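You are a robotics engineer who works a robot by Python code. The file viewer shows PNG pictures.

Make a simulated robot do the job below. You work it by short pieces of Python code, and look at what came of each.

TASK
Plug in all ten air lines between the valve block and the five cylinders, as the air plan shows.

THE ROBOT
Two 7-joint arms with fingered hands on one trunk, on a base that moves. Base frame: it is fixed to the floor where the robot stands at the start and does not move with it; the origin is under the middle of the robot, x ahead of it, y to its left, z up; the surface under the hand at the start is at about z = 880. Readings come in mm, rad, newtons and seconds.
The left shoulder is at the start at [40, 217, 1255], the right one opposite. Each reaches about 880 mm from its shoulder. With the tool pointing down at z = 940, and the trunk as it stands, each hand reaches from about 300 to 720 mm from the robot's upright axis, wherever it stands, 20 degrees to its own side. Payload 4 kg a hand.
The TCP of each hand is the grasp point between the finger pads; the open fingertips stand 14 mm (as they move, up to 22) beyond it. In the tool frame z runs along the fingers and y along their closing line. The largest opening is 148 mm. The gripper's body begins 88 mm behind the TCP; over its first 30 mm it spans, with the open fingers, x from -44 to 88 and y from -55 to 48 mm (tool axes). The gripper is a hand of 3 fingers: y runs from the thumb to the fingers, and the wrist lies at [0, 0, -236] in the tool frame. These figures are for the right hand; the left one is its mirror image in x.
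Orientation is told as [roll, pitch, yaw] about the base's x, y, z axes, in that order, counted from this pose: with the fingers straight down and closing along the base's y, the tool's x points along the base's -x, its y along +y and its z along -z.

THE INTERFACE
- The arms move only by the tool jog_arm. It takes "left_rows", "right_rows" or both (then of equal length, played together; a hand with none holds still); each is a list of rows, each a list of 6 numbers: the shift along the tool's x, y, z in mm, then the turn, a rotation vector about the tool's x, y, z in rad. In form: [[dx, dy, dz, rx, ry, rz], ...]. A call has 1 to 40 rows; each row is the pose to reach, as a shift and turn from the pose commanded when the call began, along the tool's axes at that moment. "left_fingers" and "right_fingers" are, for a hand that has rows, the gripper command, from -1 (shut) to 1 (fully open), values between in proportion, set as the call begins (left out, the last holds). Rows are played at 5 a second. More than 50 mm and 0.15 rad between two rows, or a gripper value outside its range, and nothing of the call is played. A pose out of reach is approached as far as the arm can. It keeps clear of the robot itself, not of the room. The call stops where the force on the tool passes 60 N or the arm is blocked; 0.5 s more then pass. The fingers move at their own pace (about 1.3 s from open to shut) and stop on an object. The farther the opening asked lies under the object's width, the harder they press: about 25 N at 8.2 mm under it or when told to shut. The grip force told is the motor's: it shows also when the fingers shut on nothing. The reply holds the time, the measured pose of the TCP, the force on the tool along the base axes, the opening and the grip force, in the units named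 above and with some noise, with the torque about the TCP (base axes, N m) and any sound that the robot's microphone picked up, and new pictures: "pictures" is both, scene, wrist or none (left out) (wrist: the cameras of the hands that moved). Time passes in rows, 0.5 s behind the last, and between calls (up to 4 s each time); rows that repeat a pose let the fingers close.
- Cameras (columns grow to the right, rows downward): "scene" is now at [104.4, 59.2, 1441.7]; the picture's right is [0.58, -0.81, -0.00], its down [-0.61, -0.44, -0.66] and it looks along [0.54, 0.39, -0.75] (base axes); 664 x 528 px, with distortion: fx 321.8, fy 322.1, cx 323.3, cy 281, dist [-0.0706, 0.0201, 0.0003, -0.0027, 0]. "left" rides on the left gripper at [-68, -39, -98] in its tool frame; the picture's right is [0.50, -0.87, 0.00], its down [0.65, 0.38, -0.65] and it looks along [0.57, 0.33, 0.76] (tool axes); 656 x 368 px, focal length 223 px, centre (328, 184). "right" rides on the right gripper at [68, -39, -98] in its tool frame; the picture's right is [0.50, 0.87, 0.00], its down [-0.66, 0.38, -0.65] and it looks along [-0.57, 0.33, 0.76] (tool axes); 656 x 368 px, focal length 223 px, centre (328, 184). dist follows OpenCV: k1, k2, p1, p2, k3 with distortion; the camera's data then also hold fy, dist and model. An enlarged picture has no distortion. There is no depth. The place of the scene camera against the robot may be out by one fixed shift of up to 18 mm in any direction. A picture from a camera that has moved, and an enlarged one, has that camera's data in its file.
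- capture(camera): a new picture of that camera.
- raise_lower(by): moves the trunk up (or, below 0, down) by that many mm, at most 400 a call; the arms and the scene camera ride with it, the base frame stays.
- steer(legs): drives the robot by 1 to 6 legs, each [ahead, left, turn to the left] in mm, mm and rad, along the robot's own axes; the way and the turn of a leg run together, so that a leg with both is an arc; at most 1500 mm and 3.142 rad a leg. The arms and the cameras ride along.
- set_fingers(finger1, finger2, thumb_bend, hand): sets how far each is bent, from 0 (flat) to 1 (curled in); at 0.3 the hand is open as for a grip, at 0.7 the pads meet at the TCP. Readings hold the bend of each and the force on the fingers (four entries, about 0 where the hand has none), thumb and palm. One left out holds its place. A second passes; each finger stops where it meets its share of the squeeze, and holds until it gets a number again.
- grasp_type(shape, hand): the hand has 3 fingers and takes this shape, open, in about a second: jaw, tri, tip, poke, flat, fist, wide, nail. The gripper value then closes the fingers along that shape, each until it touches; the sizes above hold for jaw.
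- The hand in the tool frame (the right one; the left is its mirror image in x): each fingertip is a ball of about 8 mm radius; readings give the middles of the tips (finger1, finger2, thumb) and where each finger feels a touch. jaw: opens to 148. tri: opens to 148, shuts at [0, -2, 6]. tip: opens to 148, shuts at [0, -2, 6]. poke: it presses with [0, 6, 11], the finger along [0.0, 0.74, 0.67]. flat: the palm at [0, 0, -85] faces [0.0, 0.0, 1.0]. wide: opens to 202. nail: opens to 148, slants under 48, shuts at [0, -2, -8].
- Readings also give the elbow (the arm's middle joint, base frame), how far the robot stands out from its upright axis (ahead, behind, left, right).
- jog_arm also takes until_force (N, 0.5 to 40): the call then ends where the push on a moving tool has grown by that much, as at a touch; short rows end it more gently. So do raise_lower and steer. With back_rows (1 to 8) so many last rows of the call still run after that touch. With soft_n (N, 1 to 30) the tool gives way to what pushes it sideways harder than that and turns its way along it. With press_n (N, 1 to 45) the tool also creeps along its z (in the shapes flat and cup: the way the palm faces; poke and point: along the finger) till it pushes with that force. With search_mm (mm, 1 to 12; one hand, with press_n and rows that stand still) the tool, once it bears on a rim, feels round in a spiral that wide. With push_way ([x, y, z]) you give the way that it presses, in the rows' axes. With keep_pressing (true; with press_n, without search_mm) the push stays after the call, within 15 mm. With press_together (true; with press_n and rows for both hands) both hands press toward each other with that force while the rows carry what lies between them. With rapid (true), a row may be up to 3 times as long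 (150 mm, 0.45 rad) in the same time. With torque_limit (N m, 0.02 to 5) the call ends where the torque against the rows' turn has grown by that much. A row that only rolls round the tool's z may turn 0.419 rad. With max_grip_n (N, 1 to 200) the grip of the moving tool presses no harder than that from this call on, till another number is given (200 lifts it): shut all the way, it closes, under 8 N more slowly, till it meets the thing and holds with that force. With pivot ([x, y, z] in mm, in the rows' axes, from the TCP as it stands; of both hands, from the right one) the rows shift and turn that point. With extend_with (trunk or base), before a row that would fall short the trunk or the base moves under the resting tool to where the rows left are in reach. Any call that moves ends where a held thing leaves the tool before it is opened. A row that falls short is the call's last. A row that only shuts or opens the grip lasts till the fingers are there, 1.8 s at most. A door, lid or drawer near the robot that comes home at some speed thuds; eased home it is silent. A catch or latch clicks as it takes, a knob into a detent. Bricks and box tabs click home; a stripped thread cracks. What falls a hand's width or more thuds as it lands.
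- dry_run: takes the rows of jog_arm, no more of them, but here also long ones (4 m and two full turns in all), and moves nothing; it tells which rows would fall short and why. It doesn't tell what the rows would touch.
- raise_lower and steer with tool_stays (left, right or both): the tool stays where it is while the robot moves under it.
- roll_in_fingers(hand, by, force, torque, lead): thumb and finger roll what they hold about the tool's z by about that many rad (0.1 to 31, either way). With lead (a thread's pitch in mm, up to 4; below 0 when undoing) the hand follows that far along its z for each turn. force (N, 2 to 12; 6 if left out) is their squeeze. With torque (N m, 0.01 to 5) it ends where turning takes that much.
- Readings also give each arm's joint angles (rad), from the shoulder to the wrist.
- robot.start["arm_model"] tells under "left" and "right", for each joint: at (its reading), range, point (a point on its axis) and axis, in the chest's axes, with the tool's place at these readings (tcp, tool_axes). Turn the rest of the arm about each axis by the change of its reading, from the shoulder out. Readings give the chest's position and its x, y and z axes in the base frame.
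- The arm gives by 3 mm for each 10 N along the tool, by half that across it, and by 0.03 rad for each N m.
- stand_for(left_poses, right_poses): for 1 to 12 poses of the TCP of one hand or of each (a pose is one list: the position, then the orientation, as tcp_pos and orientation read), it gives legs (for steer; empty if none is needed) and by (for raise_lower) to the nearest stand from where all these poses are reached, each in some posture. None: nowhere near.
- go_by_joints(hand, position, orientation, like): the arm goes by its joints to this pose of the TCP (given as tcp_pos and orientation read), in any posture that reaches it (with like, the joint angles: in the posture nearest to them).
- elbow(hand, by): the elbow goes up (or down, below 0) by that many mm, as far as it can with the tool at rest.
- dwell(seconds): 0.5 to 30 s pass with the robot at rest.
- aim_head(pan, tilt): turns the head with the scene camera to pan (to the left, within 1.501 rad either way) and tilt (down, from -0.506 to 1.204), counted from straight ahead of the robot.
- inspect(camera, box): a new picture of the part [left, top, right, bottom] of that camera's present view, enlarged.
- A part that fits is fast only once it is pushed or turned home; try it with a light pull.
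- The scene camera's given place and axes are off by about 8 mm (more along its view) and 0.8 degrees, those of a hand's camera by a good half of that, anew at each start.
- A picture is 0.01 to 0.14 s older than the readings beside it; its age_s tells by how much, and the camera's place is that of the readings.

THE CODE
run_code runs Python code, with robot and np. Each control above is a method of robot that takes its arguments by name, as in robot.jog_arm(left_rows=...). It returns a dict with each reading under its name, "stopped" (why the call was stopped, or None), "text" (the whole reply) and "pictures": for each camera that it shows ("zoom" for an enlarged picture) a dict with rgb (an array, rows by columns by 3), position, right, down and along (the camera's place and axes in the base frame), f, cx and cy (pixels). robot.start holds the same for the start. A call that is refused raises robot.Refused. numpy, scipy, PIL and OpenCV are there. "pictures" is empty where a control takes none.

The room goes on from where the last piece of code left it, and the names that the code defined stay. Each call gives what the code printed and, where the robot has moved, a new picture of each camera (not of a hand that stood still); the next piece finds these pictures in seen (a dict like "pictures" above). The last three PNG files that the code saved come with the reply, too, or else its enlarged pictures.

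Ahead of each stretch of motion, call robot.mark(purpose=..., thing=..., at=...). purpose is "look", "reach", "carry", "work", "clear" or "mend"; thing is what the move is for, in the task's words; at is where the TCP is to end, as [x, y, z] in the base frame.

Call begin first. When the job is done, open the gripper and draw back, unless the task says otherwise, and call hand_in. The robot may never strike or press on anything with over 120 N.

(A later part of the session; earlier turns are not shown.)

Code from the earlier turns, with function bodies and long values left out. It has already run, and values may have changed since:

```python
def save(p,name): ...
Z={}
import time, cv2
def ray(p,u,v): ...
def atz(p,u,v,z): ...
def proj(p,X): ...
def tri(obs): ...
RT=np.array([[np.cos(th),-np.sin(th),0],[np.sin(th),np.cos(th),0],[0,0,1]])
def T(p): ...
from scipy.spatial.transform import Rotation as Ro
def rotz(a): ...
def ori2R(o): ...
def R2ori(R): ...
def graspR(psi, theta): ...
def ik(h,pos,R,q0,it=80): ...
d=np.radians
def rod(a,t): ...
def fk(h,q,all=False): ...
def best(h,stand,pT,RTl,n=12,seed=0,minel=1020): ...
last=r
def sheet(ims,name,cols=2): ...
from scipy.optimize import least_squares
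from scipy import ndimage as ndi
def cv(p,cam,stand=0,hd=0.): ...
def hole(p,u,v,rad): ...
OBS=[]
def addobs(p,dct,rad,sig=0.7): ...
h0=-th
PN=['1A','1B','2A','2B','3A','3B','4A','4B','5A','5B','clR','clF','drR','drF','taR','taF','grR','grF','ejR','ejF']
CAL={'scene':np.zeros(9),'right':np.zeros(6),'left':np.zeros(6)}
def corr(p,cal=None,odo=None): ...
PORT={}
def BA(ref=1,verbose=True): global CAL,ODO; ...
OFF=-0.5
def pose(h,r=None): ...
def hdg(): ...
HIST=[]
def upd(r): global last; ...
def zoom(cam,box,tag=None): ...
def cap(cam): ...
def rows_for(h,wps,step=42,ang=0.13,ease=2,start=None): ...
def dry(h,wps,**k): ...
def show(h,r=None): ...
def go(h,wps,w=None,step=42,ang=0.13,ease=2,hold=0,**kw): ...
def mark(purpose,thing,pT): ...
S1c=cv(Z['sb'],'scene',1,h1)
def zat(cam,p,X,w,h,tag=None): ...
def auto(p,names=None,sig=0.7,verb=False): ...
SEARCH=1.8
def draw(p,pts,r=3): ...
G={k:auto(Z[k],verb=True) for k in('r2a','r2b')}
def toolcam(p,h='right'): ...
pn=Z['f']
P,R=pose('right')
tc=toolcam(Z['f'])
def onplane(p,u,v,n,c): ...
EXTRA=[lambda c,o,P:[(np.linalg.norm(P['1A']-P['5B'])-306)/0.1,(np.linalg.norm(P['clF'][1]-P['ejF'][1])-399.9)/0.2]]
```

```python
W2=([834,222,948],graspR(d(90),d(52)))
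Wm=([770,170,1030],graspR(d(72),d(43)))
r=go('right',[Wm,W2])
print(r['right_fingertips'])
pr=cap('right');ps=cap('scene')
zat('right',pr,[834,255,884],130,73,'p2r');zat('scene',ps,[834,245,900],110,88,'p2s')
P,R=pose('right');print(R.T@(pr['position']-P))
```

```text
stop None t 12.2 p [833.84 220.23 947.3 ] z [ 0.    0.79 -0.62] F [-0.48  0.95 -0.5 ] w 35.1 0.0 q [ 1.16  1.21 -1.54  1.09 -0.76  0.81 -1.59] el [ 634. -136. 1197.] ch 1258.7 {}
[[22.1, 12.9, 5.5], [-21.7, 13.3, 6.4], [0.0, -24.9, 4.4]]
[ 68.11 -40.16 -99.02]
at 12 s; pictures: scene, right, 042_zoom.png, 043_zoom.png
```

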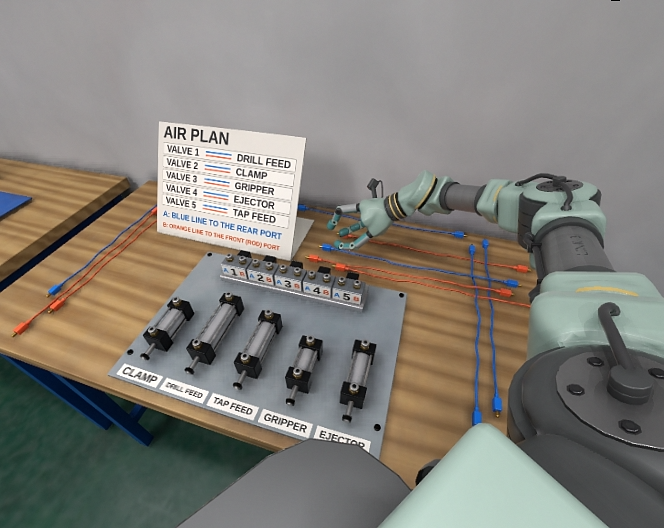

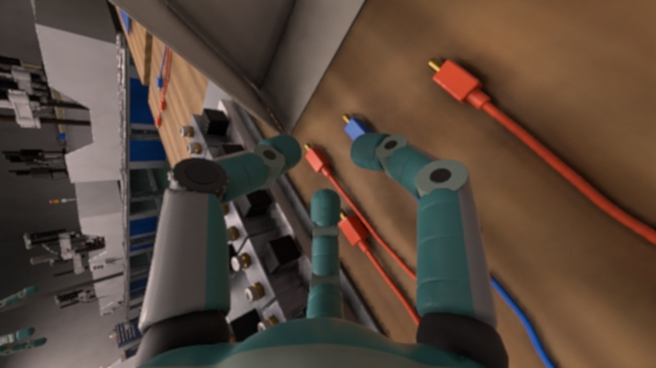

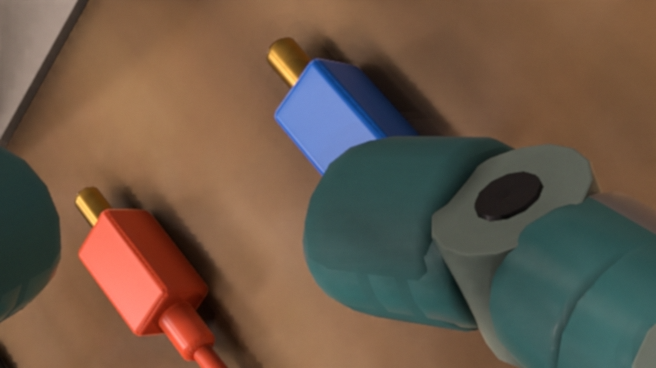

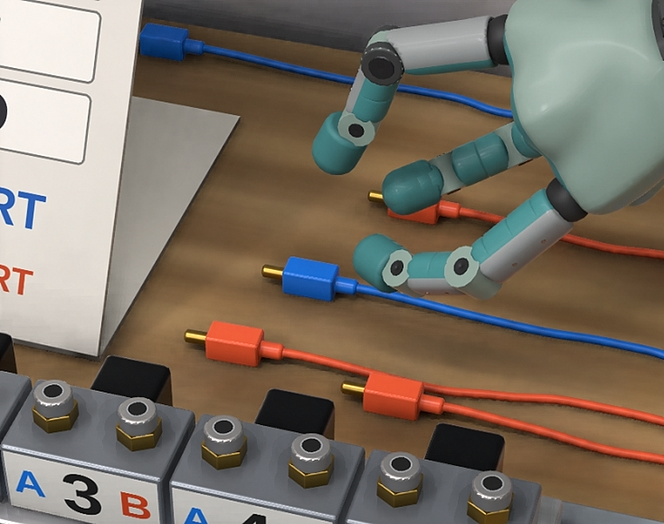

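```python
zat('right',pr,[903,222,884],110,90,'p2o1');zat('right',pr,[775,200,884],110,62,'p2o3');zoom('right',[170,110,280,210],'p2v1');zoom('right',[190,215,300,315],'p2v2')
DIM=np.array([24.,14,14,2.5,12,3.5,8,1.0])  # L,W,H,pin r,pin len,boot r,boot len,edge radius
_ph=np.linspace(0,2*np.pi,24,endpoint=False)
_sph=np.array([[np.cos(e)*np.cos(a),np.cos(e)*np.sin(a),np.sin(e)] for e in np.radians([0,30,60,90]) for a in np.radians([0,30,60,90])])
_sg=np.array([[i,j,k] for i in(-1,1) for j in(-1,1) for k in(-1,1)])
def parts(D):
    L,W,H,rp,lp,rb,lb,re=D
    box=(_sg[:,None,:]*((np.array([L,W,H])/2-re)+re*_sph)[None]).reshape(-1,3)
    ring=lambda x,r:np.stack([np.full(24,x),r*np.cos(_ph),r*np.sin(_ph)],1)
    pin=np.vstack([ring(L/2,rp)]+[ring(L/2+lp-1.3+1.3*np.sin(a),rp-1.3+1.3*np.cos(a)) for a in np.radians([0,30,60,90])])
    boot=np.vstack([ring(-L/2,rb),ring(-L/2-lb+.8,rb),ring(-L/2-lb,rb-.8)])
    cab=np.vstack([ring(-L/2-lb,2.1),ring(-L/2-lb-60,2.1)])
    return box,pin,boot,cab
def hulls(q,c,R,D=None):
    out=[]
    for pts in parts(DIM if D is None else D):
        uv=proj(q,pts@R.T+c)+OFF;idx=cv2.convexHull(uv.astype(np.float32),returnPoints=False)[:,0];out.append(uv[idx])
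    return out
def sd(poly,X):
    a=poly;e=np.roll(poly,-1,0)-a;l2=(e**2).sum(1)+1e-12;w=X[:,None]-a[None]
    t=np.clip((w*e).sum(2)/l2,0,1);dist=np.linalg.norm(w-t[...,None]*e,axis=2).min(1)
    cr=e[None,:,0]*w[...,1]-e[None,:,1]*w[...,0];ins=(cr>=-1e-9).all(1)|(cr<=1e-9).all(1)
    return np.where(ins,-dist,dist)
def feats(p,col):
    im=cv2.GaussianBlur(np.asarray(p['rgb']).astype(np.float32),(0,0),0.8);R,G,B=im[...,0],im[...,1],im[...,2];S=R+G+B+30
    body=((B-G)/S-0.085) if col=='b' else ((R-G)/S-0.26)
    if col=='b': body=np.minimum(body,(B-R)/S-0.12)
    teal=((G-R)/S>0.035)&((B-G)/S<0.05)
    return im,body,teal
def samples(poly,stp):
    P=np.vstack([poly,poly[:1]]);s_=np.r_[0,np.cumsum(np.linalg.norm(np.diff(P,axis=0),axis=1))];t=np.arange(0,s_[-1],stp)
    f=lambda t:np.stack([np.interp(t%s_[-1],s_,P[:,0]),np.interp(t%s_[-1],s_,P[:,1])],1)
    X=f(t);tg=f(t+1)-f(t-1);n=np.stack([tg[:,1],-tg[:,0]],1);n/=np.linalg.norm(n,axis=1)[:,None]+1e-9
    n*=np.sign(((X-poly.mean(0))*n).sum(1))[:,None];return X,n
def edges(p,F,c,R,rng,D=None,usepin=True):
    q=corr(p);im,body,teal=F;H=hulls(q,c,R,D);sc=q['f']/((c-q['position'])@q['along']);out=[];h,w=body.shape
    for k in((0,1,2) if usepin else (0,2)):
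        X,n=samples(H[k],max(sc*0.7,2));keep=np.ones(len(X),bool)
        for j in range(4):
            if j!=k and not(j==3 and k==1): keep&=sd(H[j],X)>sc*0.7
        X,n=X[keep],n[keep];rg=rng if k!=1 else min(rng,1.5);tt=np.arange(-rg*sc-3,rg*sc+3.01,0.5)
        for x,nn in zip(X,n):
            pts=x+tt[:,None]*nn
            if pts.min()<1 or pts[:,0].max()>w-2 or pts[:,1].max()>h-2: continue
            co=[pts[:,1],pts[:,0]];rgb=np.stack([ndi.map_coordinates(im[...,i],co,order=1) for i in range(3)],1)
            tl=ndi.map_coordinates(teal.view(np.uint8),co,order=0)>0;b=ndi.map_coordinates(body,co,order=1)
            if k!=1:
                cr=np.where((b[:-1]>0)&(b[1:]<=0))[0]
                if not len(cr): continue
                i=cr[np.argmin(np.abs(tt[cr]))]
                if i<6 or i>len(tt)-8 or tl[i:i+12].mean()>0.3: continue
                v=rgb[i+6]-rgb[i-6];u=(rgb[i-6:i+7]-rgb[i-6])@v/(v@v+1e-9);j=np.argmax(u>=0.5)
                if j==0: continue
                t=tt[i-6+j-1]+0.5*(0.5-u[j-1])/(u[j]-u[j-1])
            else:
                if tl.mean()>0.15: continue
                g=np.linalg.norm(rgb[4:]-rgb[:-4],axis=1)*np.exp(-(tt[2:-2]/(rg*sc*0.8))**2);i=np.argmax(g)
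                if g[i]<10: continue
                t=tt[2+i]
            out.append((k,*(x+t*nn),sc))
    return np.array(out).reshape(-1,4)
def eres(q,E,c,R,D=None):
    H=hulls(q,c,R,D);r=np.zeros(len(E))
    for k in range(3):
        m=E[:,0]==k
        if m.any(): r[m]=sd(H[k],E[m,1:3])/E[m,3]*(0.6 if k==1 else 1)
    return r
def overlay(p,c,R,E=None,D=None,crop=None):
    im=np.ascontiguousarray(np.asarray(p['rgb'],dtype=np.uint8)).copy()
    for Hh in hulls(corr(p),c,R,D)[:3]: cv2.polylines(im,[np.round(Hh*16).astype(np.int32)],True,(255,255,255),1,cv2.LINE_AA,4)
    if E is not None:
        for e in E: cv2.circle(im,(int(round(e[1])),int(round(e[2]))),1,(0,255,0),-1)
    return im
def fitflat(pics,col,c0,psi0,freez=True,rngs=(6,3,1.5,1,.7),freeD=False):
    Fs=[feats(p,col) for p in pics];Q=[corr(p) for p in pics];x=np.r_[c0,psi0,DIM[:7] if freeD else []]
    un=lambda x:(x[:3],rotz(x[3]),np.r_[x[4:],DIM[7]] if freeD else DIM)
    for rng in rngs:
        c,R,D=un(x);Es=[edges(p,F,c,R,rng,D,rng<2) for p,F in zip(pics,Fs)]
        def res(x):
            c,R,D=un(x);return np.concatenate([eres(q,E,c,R,D)/0.2 for q,E in zip(Q,Es)]+[[(x[2]-c0[2])/(20 if freez else 0.02)]]+([(x[4:]-DIM[:7])/(0.05 if rng>2 else 2)] if freeD else []))
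        sol=least_squares(res,x,loss='soft_l1',f_scale=rng*1.5,x_scale=np.r_[1,1,1,.05,[1]*(len(x)-4)],diff_step=None,jac=lambda x:np.stack([(res(x+e)-res(x-e))/(2*e.sum()) for e in np.diag(np.r_[.03,.03,.03,.002,[.03]*(len(x)-4)])],1));x=sol.x
    c,R,D=un(x);return dict(c=c,psi=x[3],R=R,D=D,Es=Es,rms=0.2*np.sqrt(np.mean(sol.fun**2)),n=[len(E) for E in Es])
c0=tri([(corr(Z['p2r']),135,268),(corr(Z['r2c']),150,117),(corr(Z['p2s']),234,344)]);print(c0)
f=fitflat([Z['p2r'],Z['r2c']],'o',c0[0],d(90),freeD=True);print({k:v for k,v in f.items() if k not in('Es','R')})
sheet([overlay(Z['p2r'],f['c'],f['R'],f['Es'][0],f['D']),overlay(Z['r2c'],f['c'],f['R'],f['Es'][1],f['D']),overlay(Z['p2s'],f['c'],f['R'],None,f['D']),Z['p2o1']],'a.png')
sheet([Z['p2v1'],Z['p2v2'],Z['p2o3']],'b.png')
```

```text
(array([790.03, 278.1 , 881.42]), [2.2, 1.4, 0.9])
{'c': array([789.91, 276.99, 880.88]), 'psi': np.float64(1.5849383832211368), 'D': array([23.51, 12.38, 12.99,  2.75, 13.43,  3.65,  7.85,  1.  ]), 'rms': np.float64(0.16736334770182815), 'n': [95, 119]}
at 12 s; pictures: a.png, b.png
```

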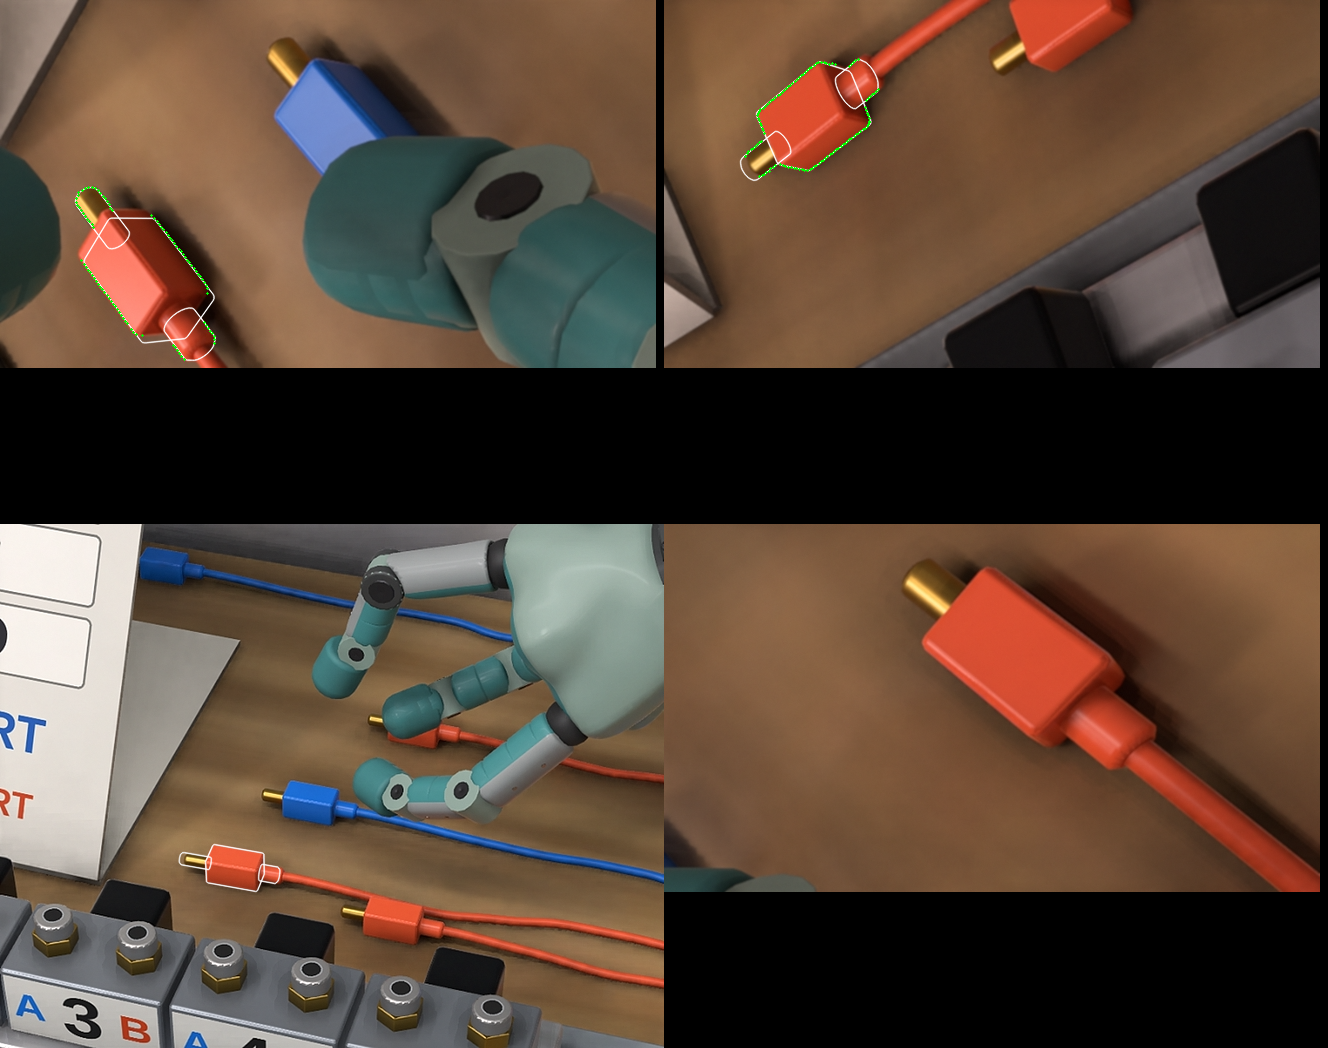

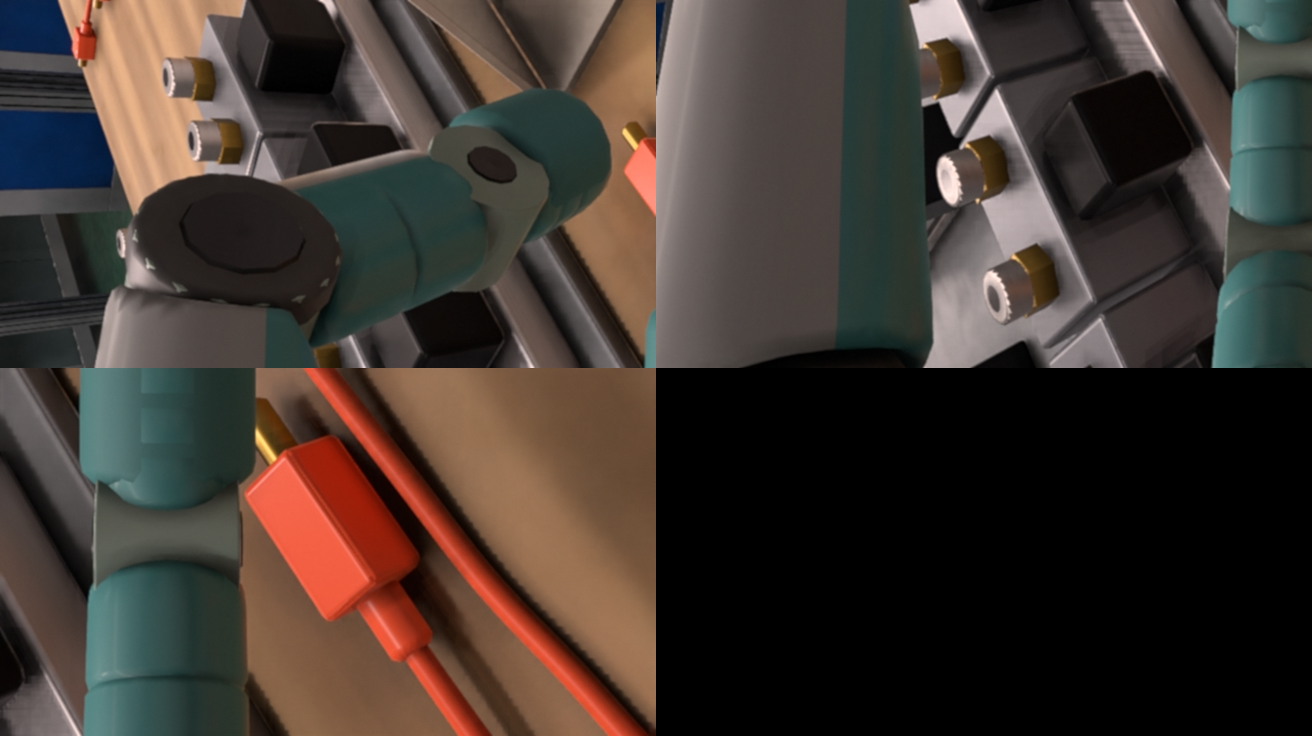

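```python
for n,p,uv in [('1A',Z['p2v1'],(167,78)),('1B',Z['p2v1'],(193,141)),('4A',Z['p2v2'],(290,179)),('4B',Z['p2v2'],(340,298))]:
    print(n,proj(corr(p),PORT[n]),uv)
    OBS.append((p,n,*uv,1.5))
got=auto(Z['p2s'],verb=True)
for n,uv in got.items(): OBS.append((Z['p2s'],n,*uv,0.7))
DIM=np.array([24.,13,13,2.5,12,3.5,8,1.0])
ZT=881.
def single(p,col,uv,psi=d(90),freeD=False,rngs=(6,3,1.5,1,.7)):
    return fitflat([p],col,atz(corr(p),*uv,ZT),psi,freez=False,freeD=freeD,rngs=rngs)
PL=[('o2L','o',Z['p2r'],(140,270)),('o2L','o',Z['r2c'],(150,117)),('o2L','o',Z['p2s'],(234,344)),('o2L','o',S1c,(240,103)),('o2L','o',cv(Z['v2'],'scene',0,h0),(185,175)),
    ('b2L','b',Z['p2r'],(355,130)),('b2L','b',Z['p2s'],(309,279)),('b2L','b',S1c,(315,38)),('o3L','o',Z['p2o3'],(330,160)),('o3L','o',Z['p2s'],(393,396)),('o3L','o',S1c,(398,153))]
ims=[]
for n,col,p,uv in PL:
    f=single(p,col,uv);print(n,p['cam'],f['c'],round(np.degrees(f['psi']),1),round(f['rms'],2),f['n'])
    PORT.setdefault(n,f['c']);OBS.append((p,n,*(proj(corr(p),f['c'])[0]+OFF),1.5))
    if p['cam']=='right': ims.append(overlay(p,f['c'],f['R'],f['Es'][0]))
EXTRA.append(lambda c,o,P:[(P['o2L'][2]-P['b2L'][2])/0.2,(P['o3L'][2]-P['b2L'][2])/0.2])
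sol=BA()
ZT=PORT['b2L'][2]
for p,uv in[(Z['p2o1'],(355,135)),(Z['p2r'],(140,270)),(Z['p2o3'],(330,160)),(Z['r2c'],(150,117))]:
    f=single(p,'o',uv,freeD=True);print(f['c'],f['D'],f['rms']);ims.append(overlay(p,f['c'],f['R'],f['Es'][0],f['D']))
sheet(ims[:4],'a.png');sheet(ims[4:],'b.png')
```

```text
1A [[169.83  79.77]] (167, 78)
1B [[196.3  143.51]] (193, 141)
4A [[299.44 183.15]] (290, 179)
4B [[347.4  298.68]] (340, 298)
3A [ 53.1 390.7  52.5 390.6   7.    7.5] True
3B [137.6 408.5 136.9 408.3   7.1   7.7] True
4A [223.7 426.6 223.1 426.5   7.2   7.6] True
4B [311.6 445.  311.  444.9   7.3   7.9] True
5A [401.2 463.7 400.5 463.6   7.4   7.9] True
5B [492.7 482.8 492.  482.8   7.5   8. ] True
o2L right [789.97 278.99 880.99] 90.6 0.17 [123]
o2L right [789.92 276.73 880.99] 90.6 0.39 [135]
o2L scene [790.15 276.79 881.  ] 90.2 0.34 [98]
o2L scene [790.49 276.95 881.  ] 89.9 0.37 [96]
o2L scene [792.25 276.29 881.  ] 90.3 0.38 [109]
b2L right [841.86 258.25 881.  ] 88.2 0.14 [83]
b2L scene [841.4  256.57 881.  ] 89.2 0.34 [112]
b2L scene [841.38 256.51 881.  ] 90.3 0.36 [114]
o3L right [775.63 203.35 881.  ] 88.4 0.16 [127]
o3L scene [776.26 201.94 881.  ] 87.2 0.26 [102]
o3L scene [776.43 201.91 881.  ] 87.5 0.28 [98]
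rms 0.43872441747554963 max 2.1486886464640578
scene [0.13 0.33 0.87] [ 2.31 -1.66  5.04 -0.45 -0.4  -4.35] sd [0.13 0.16 0.15] [1.72 4.15 4.34 1.06 2.75 5.93]
right [-0.14  0.2  -0.03] [ 1.5  -1.62 -6.88] sd [0.12 0.1  0.18] [0.81 1.07 1.73]
left [-0.  0.  0.] [ 0. -0.  0.] sd [0.4 0.4 0.4] [4. 4. 4.]
{1: (array([0., 0.]), 0.0), 0: (array([0.31, 0.31]), -0.01)}
1A [679.04 447.59 950.16] [0.43 0.51 1.29]
1B [678.48 413.56 950.16] [0.47 0.49 1.29]
2A [677.91 379.54 950.16] [0.55 0.49 1.29]
2B [677.32 345.53 950.16] [0.64 0.49 1.29]
3A [676.71 311.55 950.16] [0.74 0.49 1.29]
3B [676.1  277.58 950.16] [0.84 0.5  1.29]
4A [675.5  243.61 950.16] [0.95 0.51 1.29]
4B [674.92 209.62 950.16] [1.06 0.51 1.29]
5A [674.35 175.63 950.16] [1.17 0.51 1.29]
5B [673.79 141.64 950.16] [1.28 0.52 1.29]
clR [531.7  497.05 942.56] [0.56 0.83 1.4 ]
clF [451.64 498.31 942.56] [0.49 0.96 1.4 ]
drR [574.96 396.18 942.57] [0.73 0.73 1.4 ]
drF [450.   398.27 942.59] [0.61 0.96 1.39]
taR [553.37 296.41 942.6 ] [0.87 0.69 1.39]
taF [448.39 298.15 942.64] [0.84 0.94 1.39]
grR [516.64 197.22 942.66] [1.16 0.78 1.39]
grF [446.68 198.36 942.68] [1.16 0.95 1.39]
ejR [535.13  97.05 942.69] [1.53 0.8  1.39]
ejF [445.15  98.42 942.69] [1.5  0.96 1.4 ]
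o2L [790.79 276.32 884.05] [0.94 0.68 1.27]
b2L [842.59 255.89 884.05] [1.04 0.86 1.27]
o3L [776.7  200.97 884.1 ] [1.2  0.76 1.27]
[910.73 222.95 884.05] [23.97 13.15 12.67  1.89 11.54  3.74  9.98  1.  ] 0.09256181529692846
[790.9  276.63 884.05] [23.74 12.66 13.02  2.66 11.25  3.72  9.77  1.  ] 0.08233853550295633
[776.59 200.99 884.05] [23.82 13.21 12.95  2.73 11.17  3.75 10.    1.  ] 0.0974468973030232
[790.44 276.22 884.05] [23.78 12.52 12.32  2.95 10.46  3.59  9.54  1.  ] 0.09490098885431303
at 12 s; pictures: a.png, b.png
```

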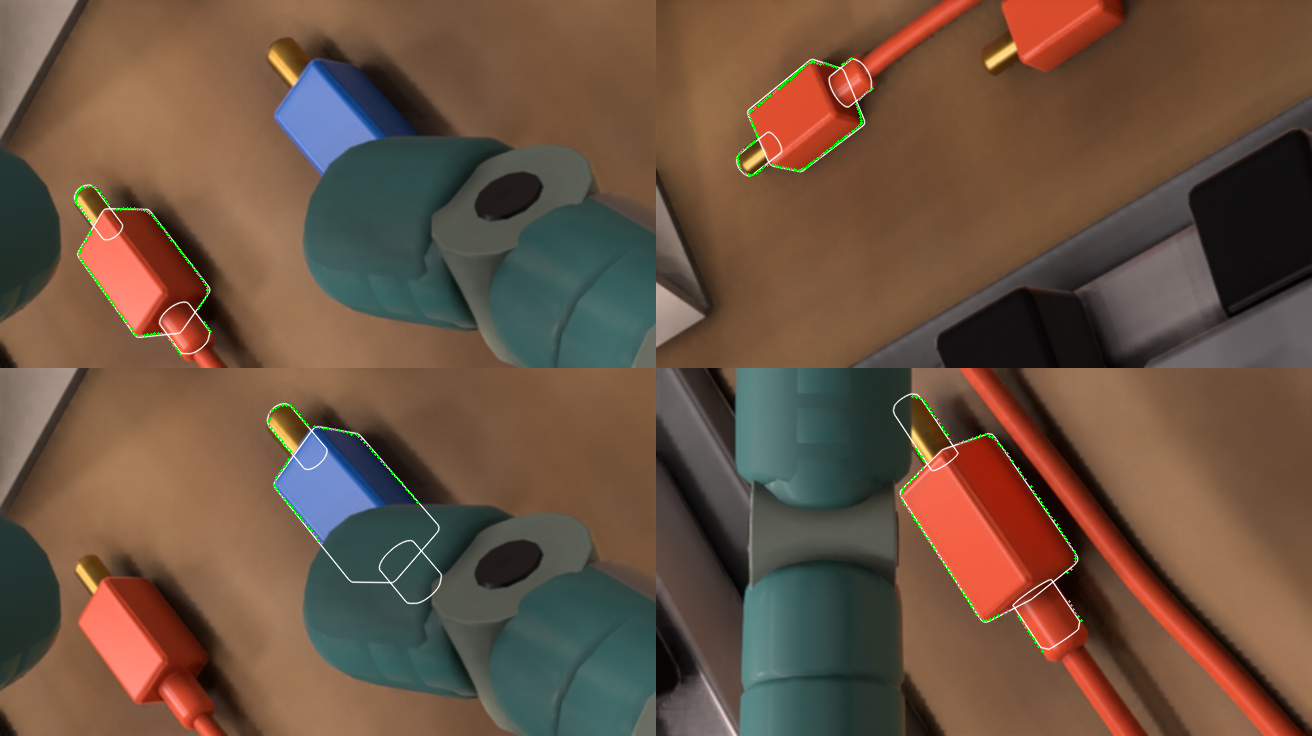

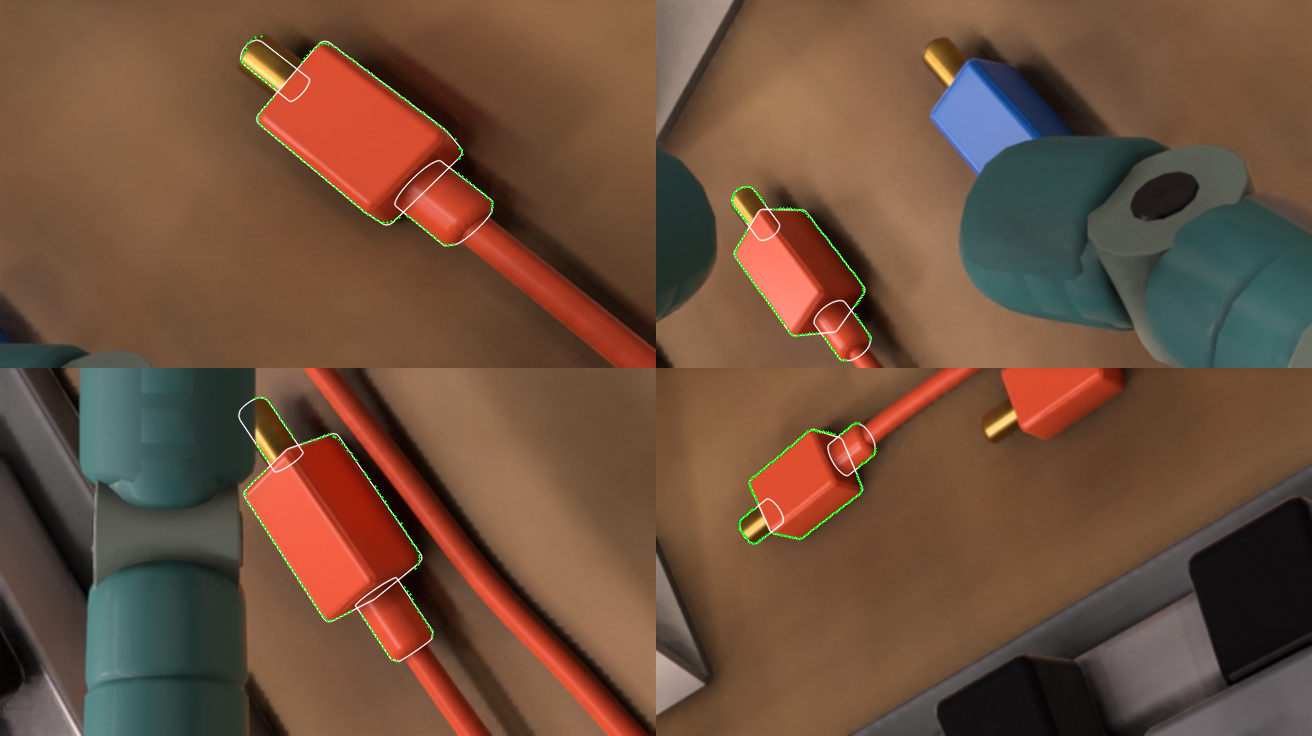

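```python
DIM=np.array([24.,13,13,2.75,11.4,3.75,10,1.0])
CAMN={'right':(np.array([68.,-39,-98]),),'left':(np.array([-68.,-39,-98]),)}
def mount(h):
    sx=1 if h=='right' else -1
    p=np.array([68.*sx,-39.26,-98]);return p
print(robot.start['pictures']['right']['along'],robot.start['pictures']['right']['down'])
PINCH=np.array([0,8.4,5.3])
f=single(Z['p2r'],'b',(355,130));print(f['c'],np.degrees(f['psi']))
c=f['c'].copy();psi=d(89);Rg=graspR(psi,d(50));a=rotz(psi)[:,0]
tc_=c-1*a+[0,0,3.7]-Rg@PINCH;print(tc_)
mark('reach','blue air line',tc_)
r=go('right',[(tc_+[0,0,22]-8*a,Rg),(tc_+[0,0,7],Rg)],w=28,step=20)
print(r['right_fingertips'])
pr=cap('right');ps=cap('scene')
zoom('right',[265,105,395,215],'g1');zat('scene',ps,c,60,48,'g1s')
```

```text
[ 0.57  0.33 -0.76] [0.66 0.38 0.65]
[842.66 255.86 884.05] 88.14388660186007
[842.67 256.2  897.59]
stop None t 13.6 p [841.55 259.76 904.3 ] z [ 0.01  0.77 -0.64] F [-0.27  0.17 -0.3 ] w 28.0 0.0 q [ 1.12  1.05 -1.53  0.89 -0.76  0.82 -1.62] el [ 635.  -84. 1166.] ch 1258.7 {}
[[18.7, 11.5, 6.1], [-18.6, 11.4, 6.9], [0.2, -22.2, 6.7]]
at 14 s; pictures: scene, right, 052_zoom.png, 053_zoom.png
```

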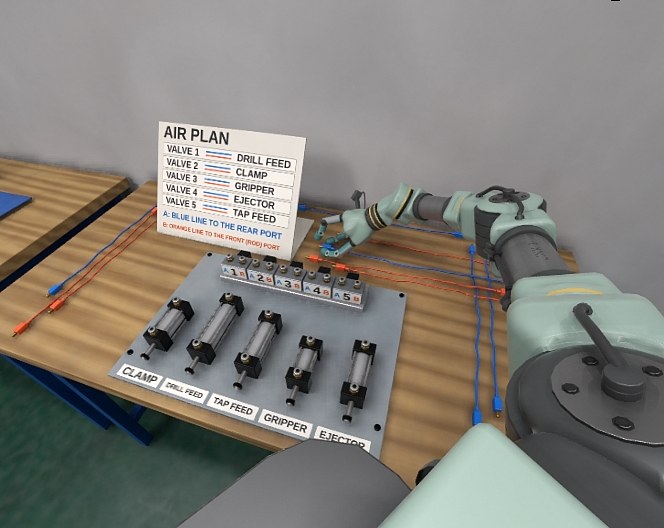

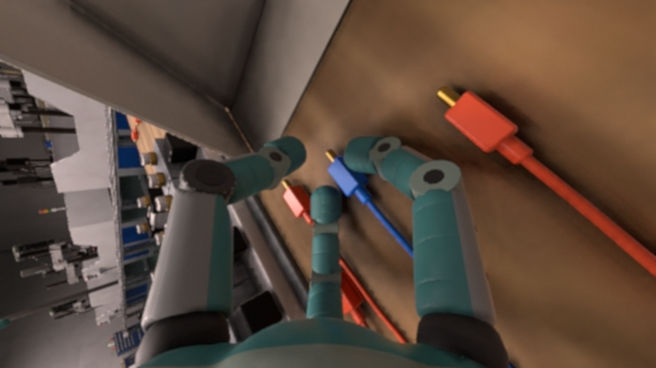

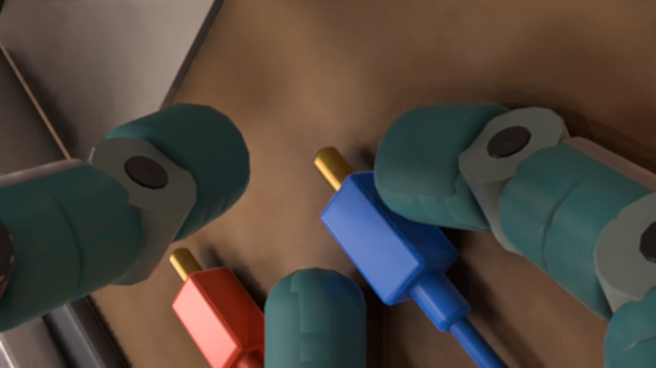

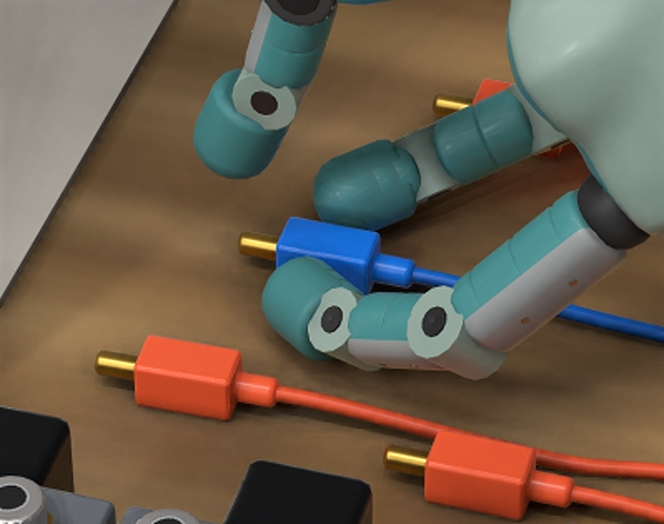

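```python
al=d(40.75)
def MN(h):
    if h=='right': rt=np.array([.5,.8660254,0]);an=np.array([-.8660254*np.sin(al),.5*np.sin(al),np.cos(al)])
    else: rt=np.array([.5,-.8660254,0]);an=np.array([.8660254*np.sin(al),.5*np.sin(al),np.cos(al)])
    return np.stack([rt,np.cross(an,rt),an],1)
def ppose(p):
    h=p['cam'];M=np.stack([p['right'],p['down'],p['along']],1);U,_,Vt=np.linalg.svd(M);R=U@Vt@MN(h).T
    return p['position']-R@mount(h),R
for k in('ra','f','p2r','g1'):
    p=Z[k] if 'tf' in Z[k] else None
    if p: 
        P,R=ppose(p);P2,R2=pose('right',p['rd']);print(k,P,P-P2,np.degrees(Ro.from_matrix(R2.T@R).as_rotvec()))
f=single(Z['g1'],'b',(390,235));print(f['c'],np.degrees(f['psi']),f['rms'])
f2=fitflat([Z['g1'],Z['p2r']],'b',f['c'],f['psi']);print(f2['c'],f2['rms'])
f3=single(Z['g1s'],'o',(188,378));print(f3['c'],PORT['o2L'])
P,R=ppose(Z['g1']);tips=np.array(last['right_fingertips'])@R.T+P;print(tips)
sheet([draw(overlay(Z['g1'],f['c'],f['R'],f['Es'][0]),dict(enumerate(proj(corr(Z['g1']),tips)))),draw(Z['g1s'],dict(enumerate(proj(corr(Z['g1s']),tips))))],'a.png')
```

```text
f [ 600.46  129.98 1118.81] [-1.29  1.   -1.09] [-0.11 -0.03  0.11]
p2r [833.77 220.03 948.8 ] [-0.07 -0.2   1.5 ] [-0.01 -0.04  0.15]
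g1 [841.14 257.7  904.46] [-0.41 -2.06  0.16] [-0.08  0.05  0.01]
[842.45 256.23 884.05] 88.56741602714293 0.13034178956459638
[842.5  256.16 883.94] 0.16050111776989898
[790.67 276.43 884.05] [790.79 276.32 884.05]
[[859.72 254.69 891.62]
 [822.44 255.97 891.39]
 [841.72 277.08 917.18]]
at 14 s; pictures: a.png
```

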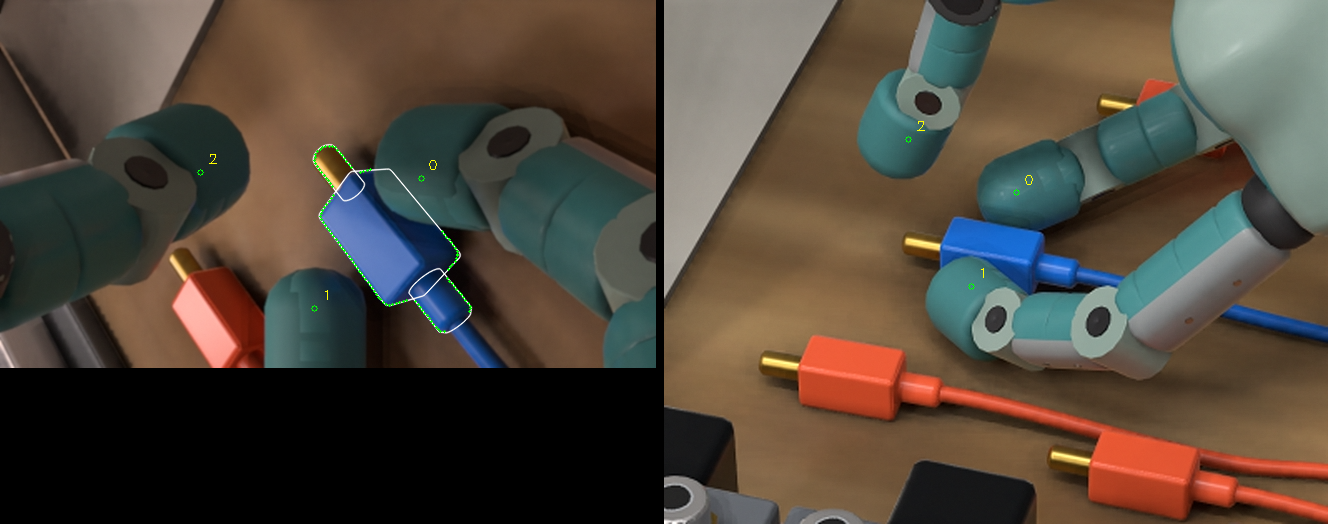

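```python
def rdpose(h,r): return RT.T@np.array(r[h+'_tcp_pos']),RT.T@ori2R(r[h+'_orientation'])
_PC={}
def pose(h,r=None):
    if r is not None and r is not last: return rdpose(h,r)
    key=(h,len(HIST))
    if key not in _PC: _PC[key]=cap(h)
    return ppose(_PC[key])
def pic(h): pose(h);return _PC[(h,len(HIST))]
P,R=pose('right')
r=go('right',[(P+[1.3,-0.5,-2],R),(P+[1.3,-0.5,-10],R)],step=1.5,ease=0,until_force=2.5)
print(r['text'])
```

```text
stop stopped in row 7 (right hand): the force on the tool changed by as much as was asked; the commanded pose now lies on the row's line, as far along as the tool got t 15.5 p [842.6  257.58 901.09] z [ 0.01  0.77 -0.64] F [-0.71 -0.33  1.8 ] w 27.1 0.0 q [ 1.1   1.03 -1.52  0.87 -0.76  0.83 -1.64] el [ 635.  -83. 1166.] ch 1258.7 {}
clock: 15.5
left_tcp_pos: [-185.0, 505.7, 1185.2]
left_orientation: [0.0, 0.002, 1.207]
left_ft_force: [-0.1, -0.4, 0.2]
left_wrist_torque: [0.01, 0.0, 0.0]
left_grip_width: 148.0
left_gripper_force: 0.1
left_shape: jaw
left_bend: [0.3, 0.3, 0.3]
left_finger forces: [0.0, 0.0, 0.0, 0.0, 0.1, 0.0]
left_fingertips: [[-70.7, 41.2, 6.7], [71.4, 40.7, 6.3], [0.2, -82.0, 6.8]]
left_joint angles: [-0.091, 2.058, 0.284, 2.098, -1.614, 1.775, -1.525]
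left_elbow: [-399.1, 320.4, 1434.7]
right_tcp_pos: [750.2, 461.5, 899.9]
right_orientation: [-0.878, -0.004, -2.904]
right_ft_force: [-0.6, -0.5, 1.8]
right_wrist_torque: [-0.03, -0.02, -0.04]
right_grip_width: 27.1
right_gripper_force: 0.0
right_shape: jaw
right_bend: [0.63, 0.63, 0.63]
right_finger forces: [1.3, 1.0, 0.0, 0.1, 0.1, 0.1]
right_fingertips: [[19.4, 10.0, 5.4], [-19.1, 10.5, 5.9], [0.2, -22.2, 6.7]]
right_touch: [[21.1, 17.8, 11.3], [-22.4, 18.5, 11.9], -]
right_joint angles: [1.105, 1.035, -1.518, 0.867, -0.756, 0.833, -1.637]
right_elbow: [635.6, 79.9, 1166.3]
right joints allow a turn about the tool's z of: [5.061, -1.396]
trunk travel left (down, up): [-429.0, 76.0]
robot x, y, heading: [71.8, 51.4, 1.206]
stands out: [655.0, 276.0, 616.0, 649.0]
chest position: [73.4, 53.4, 1258.7]
chest axes: [[0.3575, 0.9339, -0.0031], [-0.9339, 0.3575, 0.0003], [0.0014, 0.0028, 1.0]]
head pan, tilt: [-0.658, 0.799]
stopped in row 7 (right hand): the force on the tool changed by as much as was asked; the commanded pose now lies on the row's line, as far along as the tool got
at 16 s; pictures: scene, right
```

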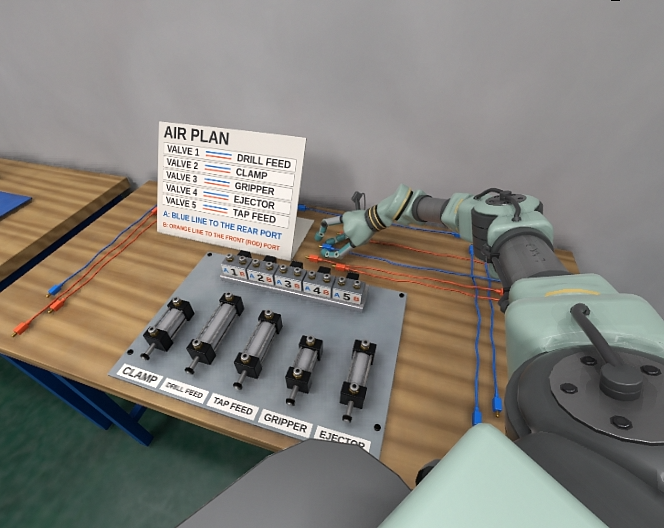

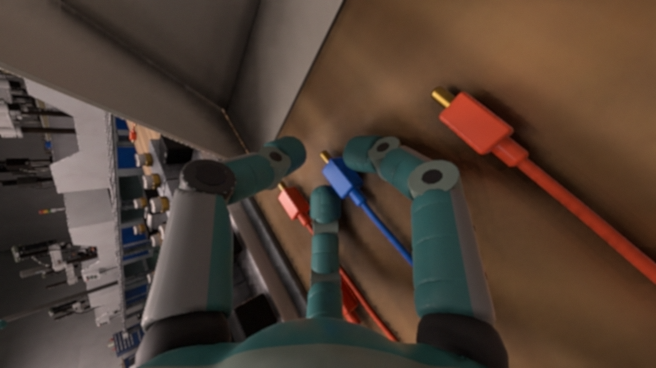

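```python
OBS.append((Z['g1'],'b2L',*(proj(corr(Z['g1']),f['c'])[0]+OFF),1.5))
EXTRA.append(lambda c,o,P:[(P['b2L'][2]-886.4)/0.25])
sol=BA(verbose=False);ZT=886.4;print(CAL['right'][3:],np.degrees(CAL['right'][:3]),PORT['3A'],PORT['grR'],PORT['b2L'])
def fing(h):
    print('tips',last[h+'_fingertips'],'bend',last[h+'_bend'],'ff',last[h+'_finger forces'],'touch',last.get(h+'_touch'))
P,R=pose('right');dz=R.T@np.array([0,0,-1.5])
r=upd(robot.jog_arm(right_rows=[[*map(float,dz),0,0,0]]*3,right_fingers=-1));show('right');fing('right')
zoom('right',[275,115,385,215],'g2');zat('scene',cap('scene'),c,60,48,'g2s')
```

```text
[ 0.37 -2.57 -9.61] [-0.21  0.33 -0.26] [677.75 311.14 952.27] [518.16 196.15 944.67] [844.06 256.18 886.32]
stop None t 17.6 p [842.17 257.   897.96] z [ 0.01  0.77 -0.64] F [-0.16  0.56  2.2 ] w 5.7 22.2 q [ 1.1   1.03 -1.51  0.86 -0.75  0.83 -1.64] el [ 632.  -78. 1163.] ch 1258.7 {}
tips [[11.4, 4.1, 5.5], [-11.5, 3.7, 5.1], [0.7, -4.0, 2.9]] bend [0.69, 0.68, 0.72] ff [17.7, 17.5, 0.0, 0.0, 12.5, 0.1] touch [[6.0, 4.4, 4.9], [-7.4, 3.8, 5.4], [0.2, 0.1, 6.0]]
at 18 s; pictures: scene, right, 061_zoom.png, 063_zoom.png
```

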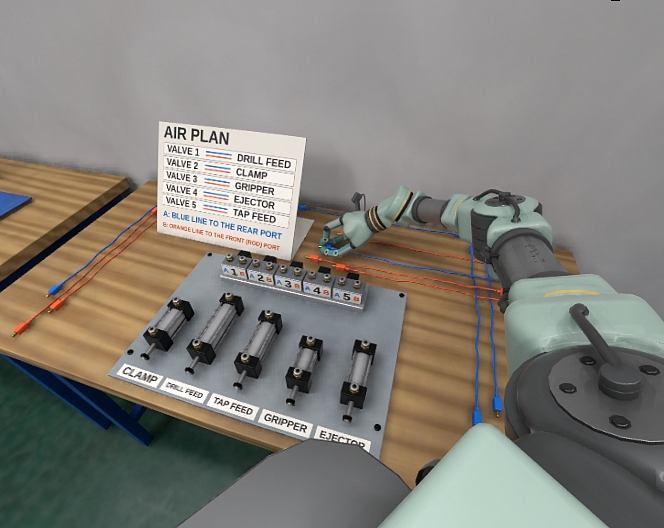

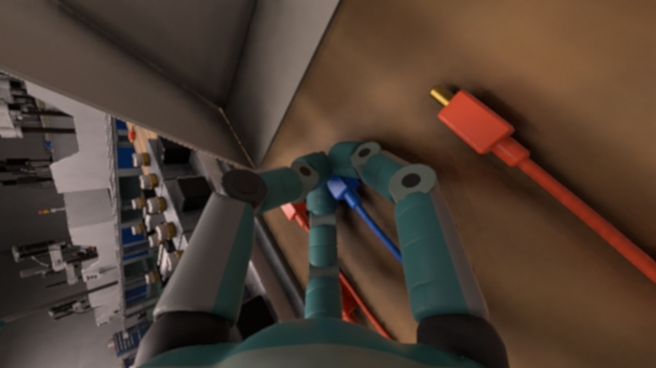

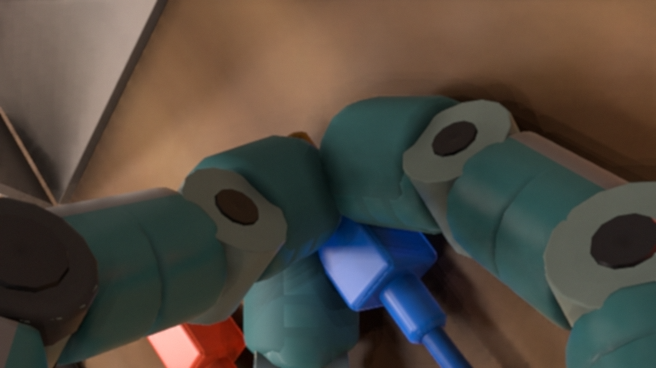

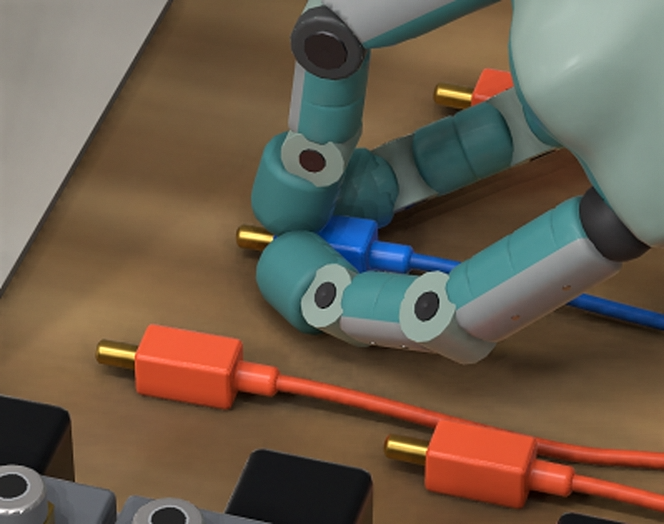

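```python
mark('carry','blue air line to valve 3 A',PORT['3A']+[0,0,15])
P,R=pose('right')
r=go('right',[(P+[0,0,45],R)],step=14);fing('right')
P,R=pose('right')
zoom('right',[275,115,385,215],'g3');zat('scene',cap('scene'),P,60,48,'g3s')
```

```text
stop None t 19.4 p [842.43 256.26 940.92] z [ 0.01  0.77 -0.64] F [ 0.04 -0.63 -0.1 ] w 5.1 25.1 q [ 1.2   1.1  -1.56  0.99 -0.84  0.82 -1.5 ] el [ 638. -100. 1190.] ch 1258.6 {}
tips [[9.9, 3.5, 5.3], [-11.9, 5.6, 4.9], [-0.4, -3.6, 2.7]] bend [0.69, 0.68, 0.73] ff [24.1, 24.0, 0.0, 0.1, 13.5, 0.1] touch [[5.5, 3.7, 5.3], [-7.1, 4.9, 4.6], [-0.1, 2.0, 5.4]]
at 20 s; pictures: scene, right, 067_zoom.png, 069_zoom.png
```

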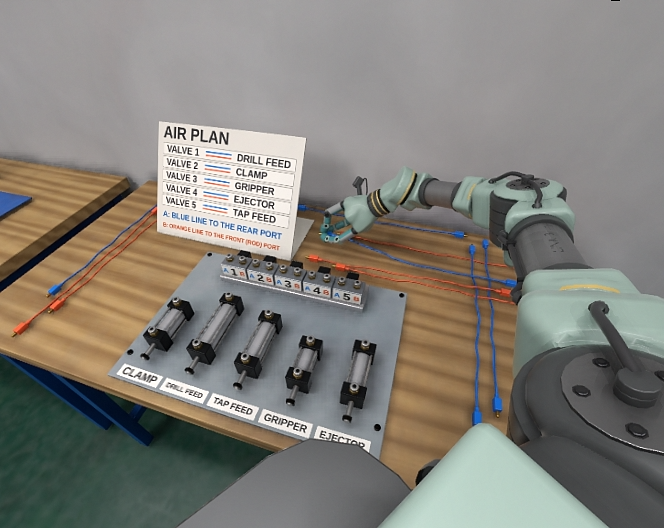

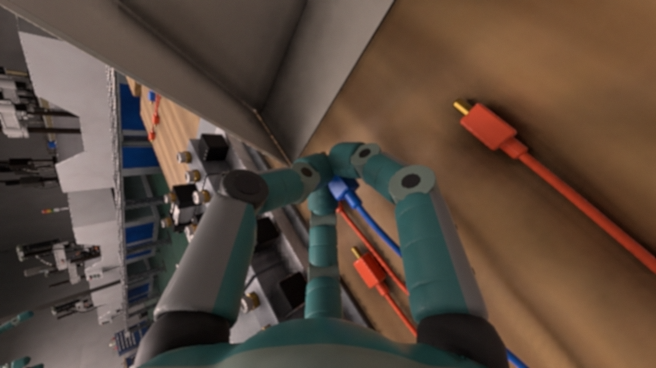

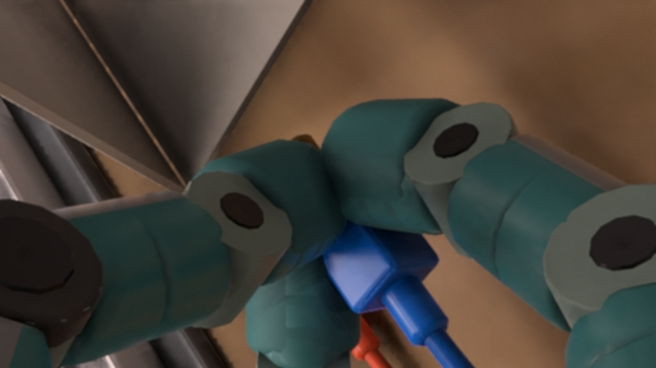

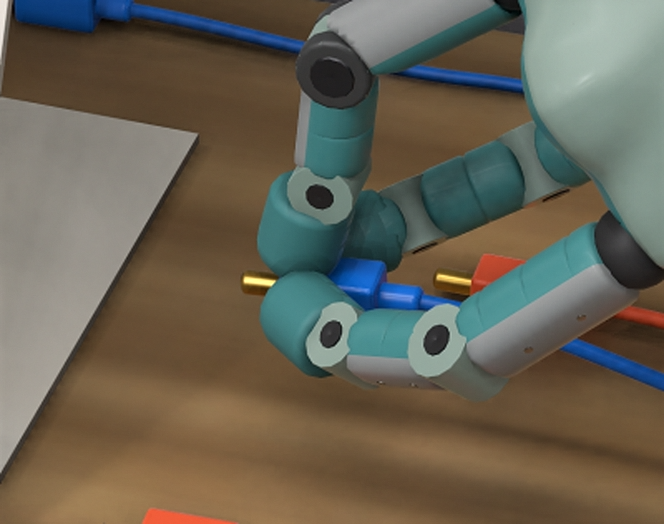

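```python
def fit6(pics,col,c0,R0_,sp=2.,sr=0.08,rngs=(3,1.5,1,.7,.6),soff=2.0):
    # pics[0] is the hand camera; other pictures get a free shift (soff mm)
    Fs=[feats(p,col) for p in pics];Q=[corr(p) for p in pics];n=len(pics);x=np.zeros(6+2*(n-1))
    def un(x):
        c=c0+x[:3];R=R0_@Ro.from_rotvec(x[3:6]).as_matrix()
        return c,R,[c]+[c+x[6+2*i]*Q[i+1]['right']+x[7+2*i]*Q[i+1]['down'] for i in range(n-1)]
    for rng in rngs:
        c,R,cs=un(x);Es=[edges(p,F,ci,R,rng,None,rng<2) for p,F,ci in zip(pics,Fs,cs)]
        def res(x):
            c,R,cs=un(x);return np.concatenate([eres(q,E,ci,R)/(0.25 if q['cam']!='scene' else 0.45) for q,E,ci in zip(Q,Es,cs)]+[x[:3]/sp,x[3:6]/sr,x[6:]/soff])
        stp=np.r_[[.03]*3,[.002]*3,[.03]*(len(x)-6)]
        sol=least_squares(res,x,loss='soft_l1',f_scale=rng,x_scale=stp*30,jac=lambda x:np.stack([(res(x+e)-res(x-e))/(2*e.sum()) for e in np.diag(stp)],1),max_nfev=20);x=sol.x
    c,R,cs=un(x);C=np.linalg.inv(sol.jac.T@sol.jac)
    return dict(c=c,R=R,cs=cs,Es=Es,rms=0.25*np.sqrt(np.mean(sol.fun**2)),n=[len(E) for E in Es],x=x,sd=np.sqrt(np.diag(C)))
def inhand(f,p):
    P,R=ppose(p);return R.T@(f['c']-P),R.T@f['R']
def prf(f,p):
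    ct,Rt=inhand(f,p);print('c_tool',ct,'axis_tool',Rt[:,0],'theta %.1f'%np.degrees(np.arctan2(Rt[2,0],-Rt[1,0])),'tip_tool',ct+Rt[:,0]*23.4,'rot',np.degrees(f['x'][3:6]),'sd',f['sd'][:3],np.degrees(f['sd'][3:6]),'off',f['x'][6:],'rms %.2f'%f['rms'],f['n'])
f0=single(Z['g1'],'b',(390,235));P2,R2=ppose(Z['g2']);P3,R3=ppose(Z['g3']);print(f0['c'])
c0=P3+R3@R2.T@(f0['c']-P2);Rp0=R3@R2.T@f0['R']
fa=fit6([Z['g3']],'b',c0,Rp0);prf(fa,Z['g3'])
fb=fit6([Z['g3'],Z['g3s']],'b',c0,Rp0);prf(fb,Z['g3'])
sheet([overlay(Z['g3'],fa['c'],fa['R'],fa['Es'][0]),overlay(Z['g3s'],fa['c'],fa['R']),overlay(Z['g3'],fb['c'],fb['R'],fb['Es'][0]),overlay(Z['g3s'],fb['cs'][1],fb['R'],fb['Es'][1])],'a.png')
```

```text
[844.05 256.3  886.4 ]
c_tool [-0.97  9.94  7.9 ] axis_tool [ 0.   -0.61  0.79] theta 52.6 tip_tool [-0.88 -4.28 26.48] rot [-0.98  2.4   0.1 ] sd [0.5  0.29 0.75] [2.34 1.19 0.78] off [] rms 0.10 [55]
c_tool [-1.   10.03  7.69] axis_tool [-0.04 -0.56  0.83] theta 55.7 tip_tool [-1.88 -3.16 26.99] rot [-0.83  5.46  2.51] sd [0.54 0.27 0.78] [2.13 0.41 0.4 ] off [ 1.02 -1.9 ] rms 0.10 [51, 29]
at 20 s; pictures: a.png
```

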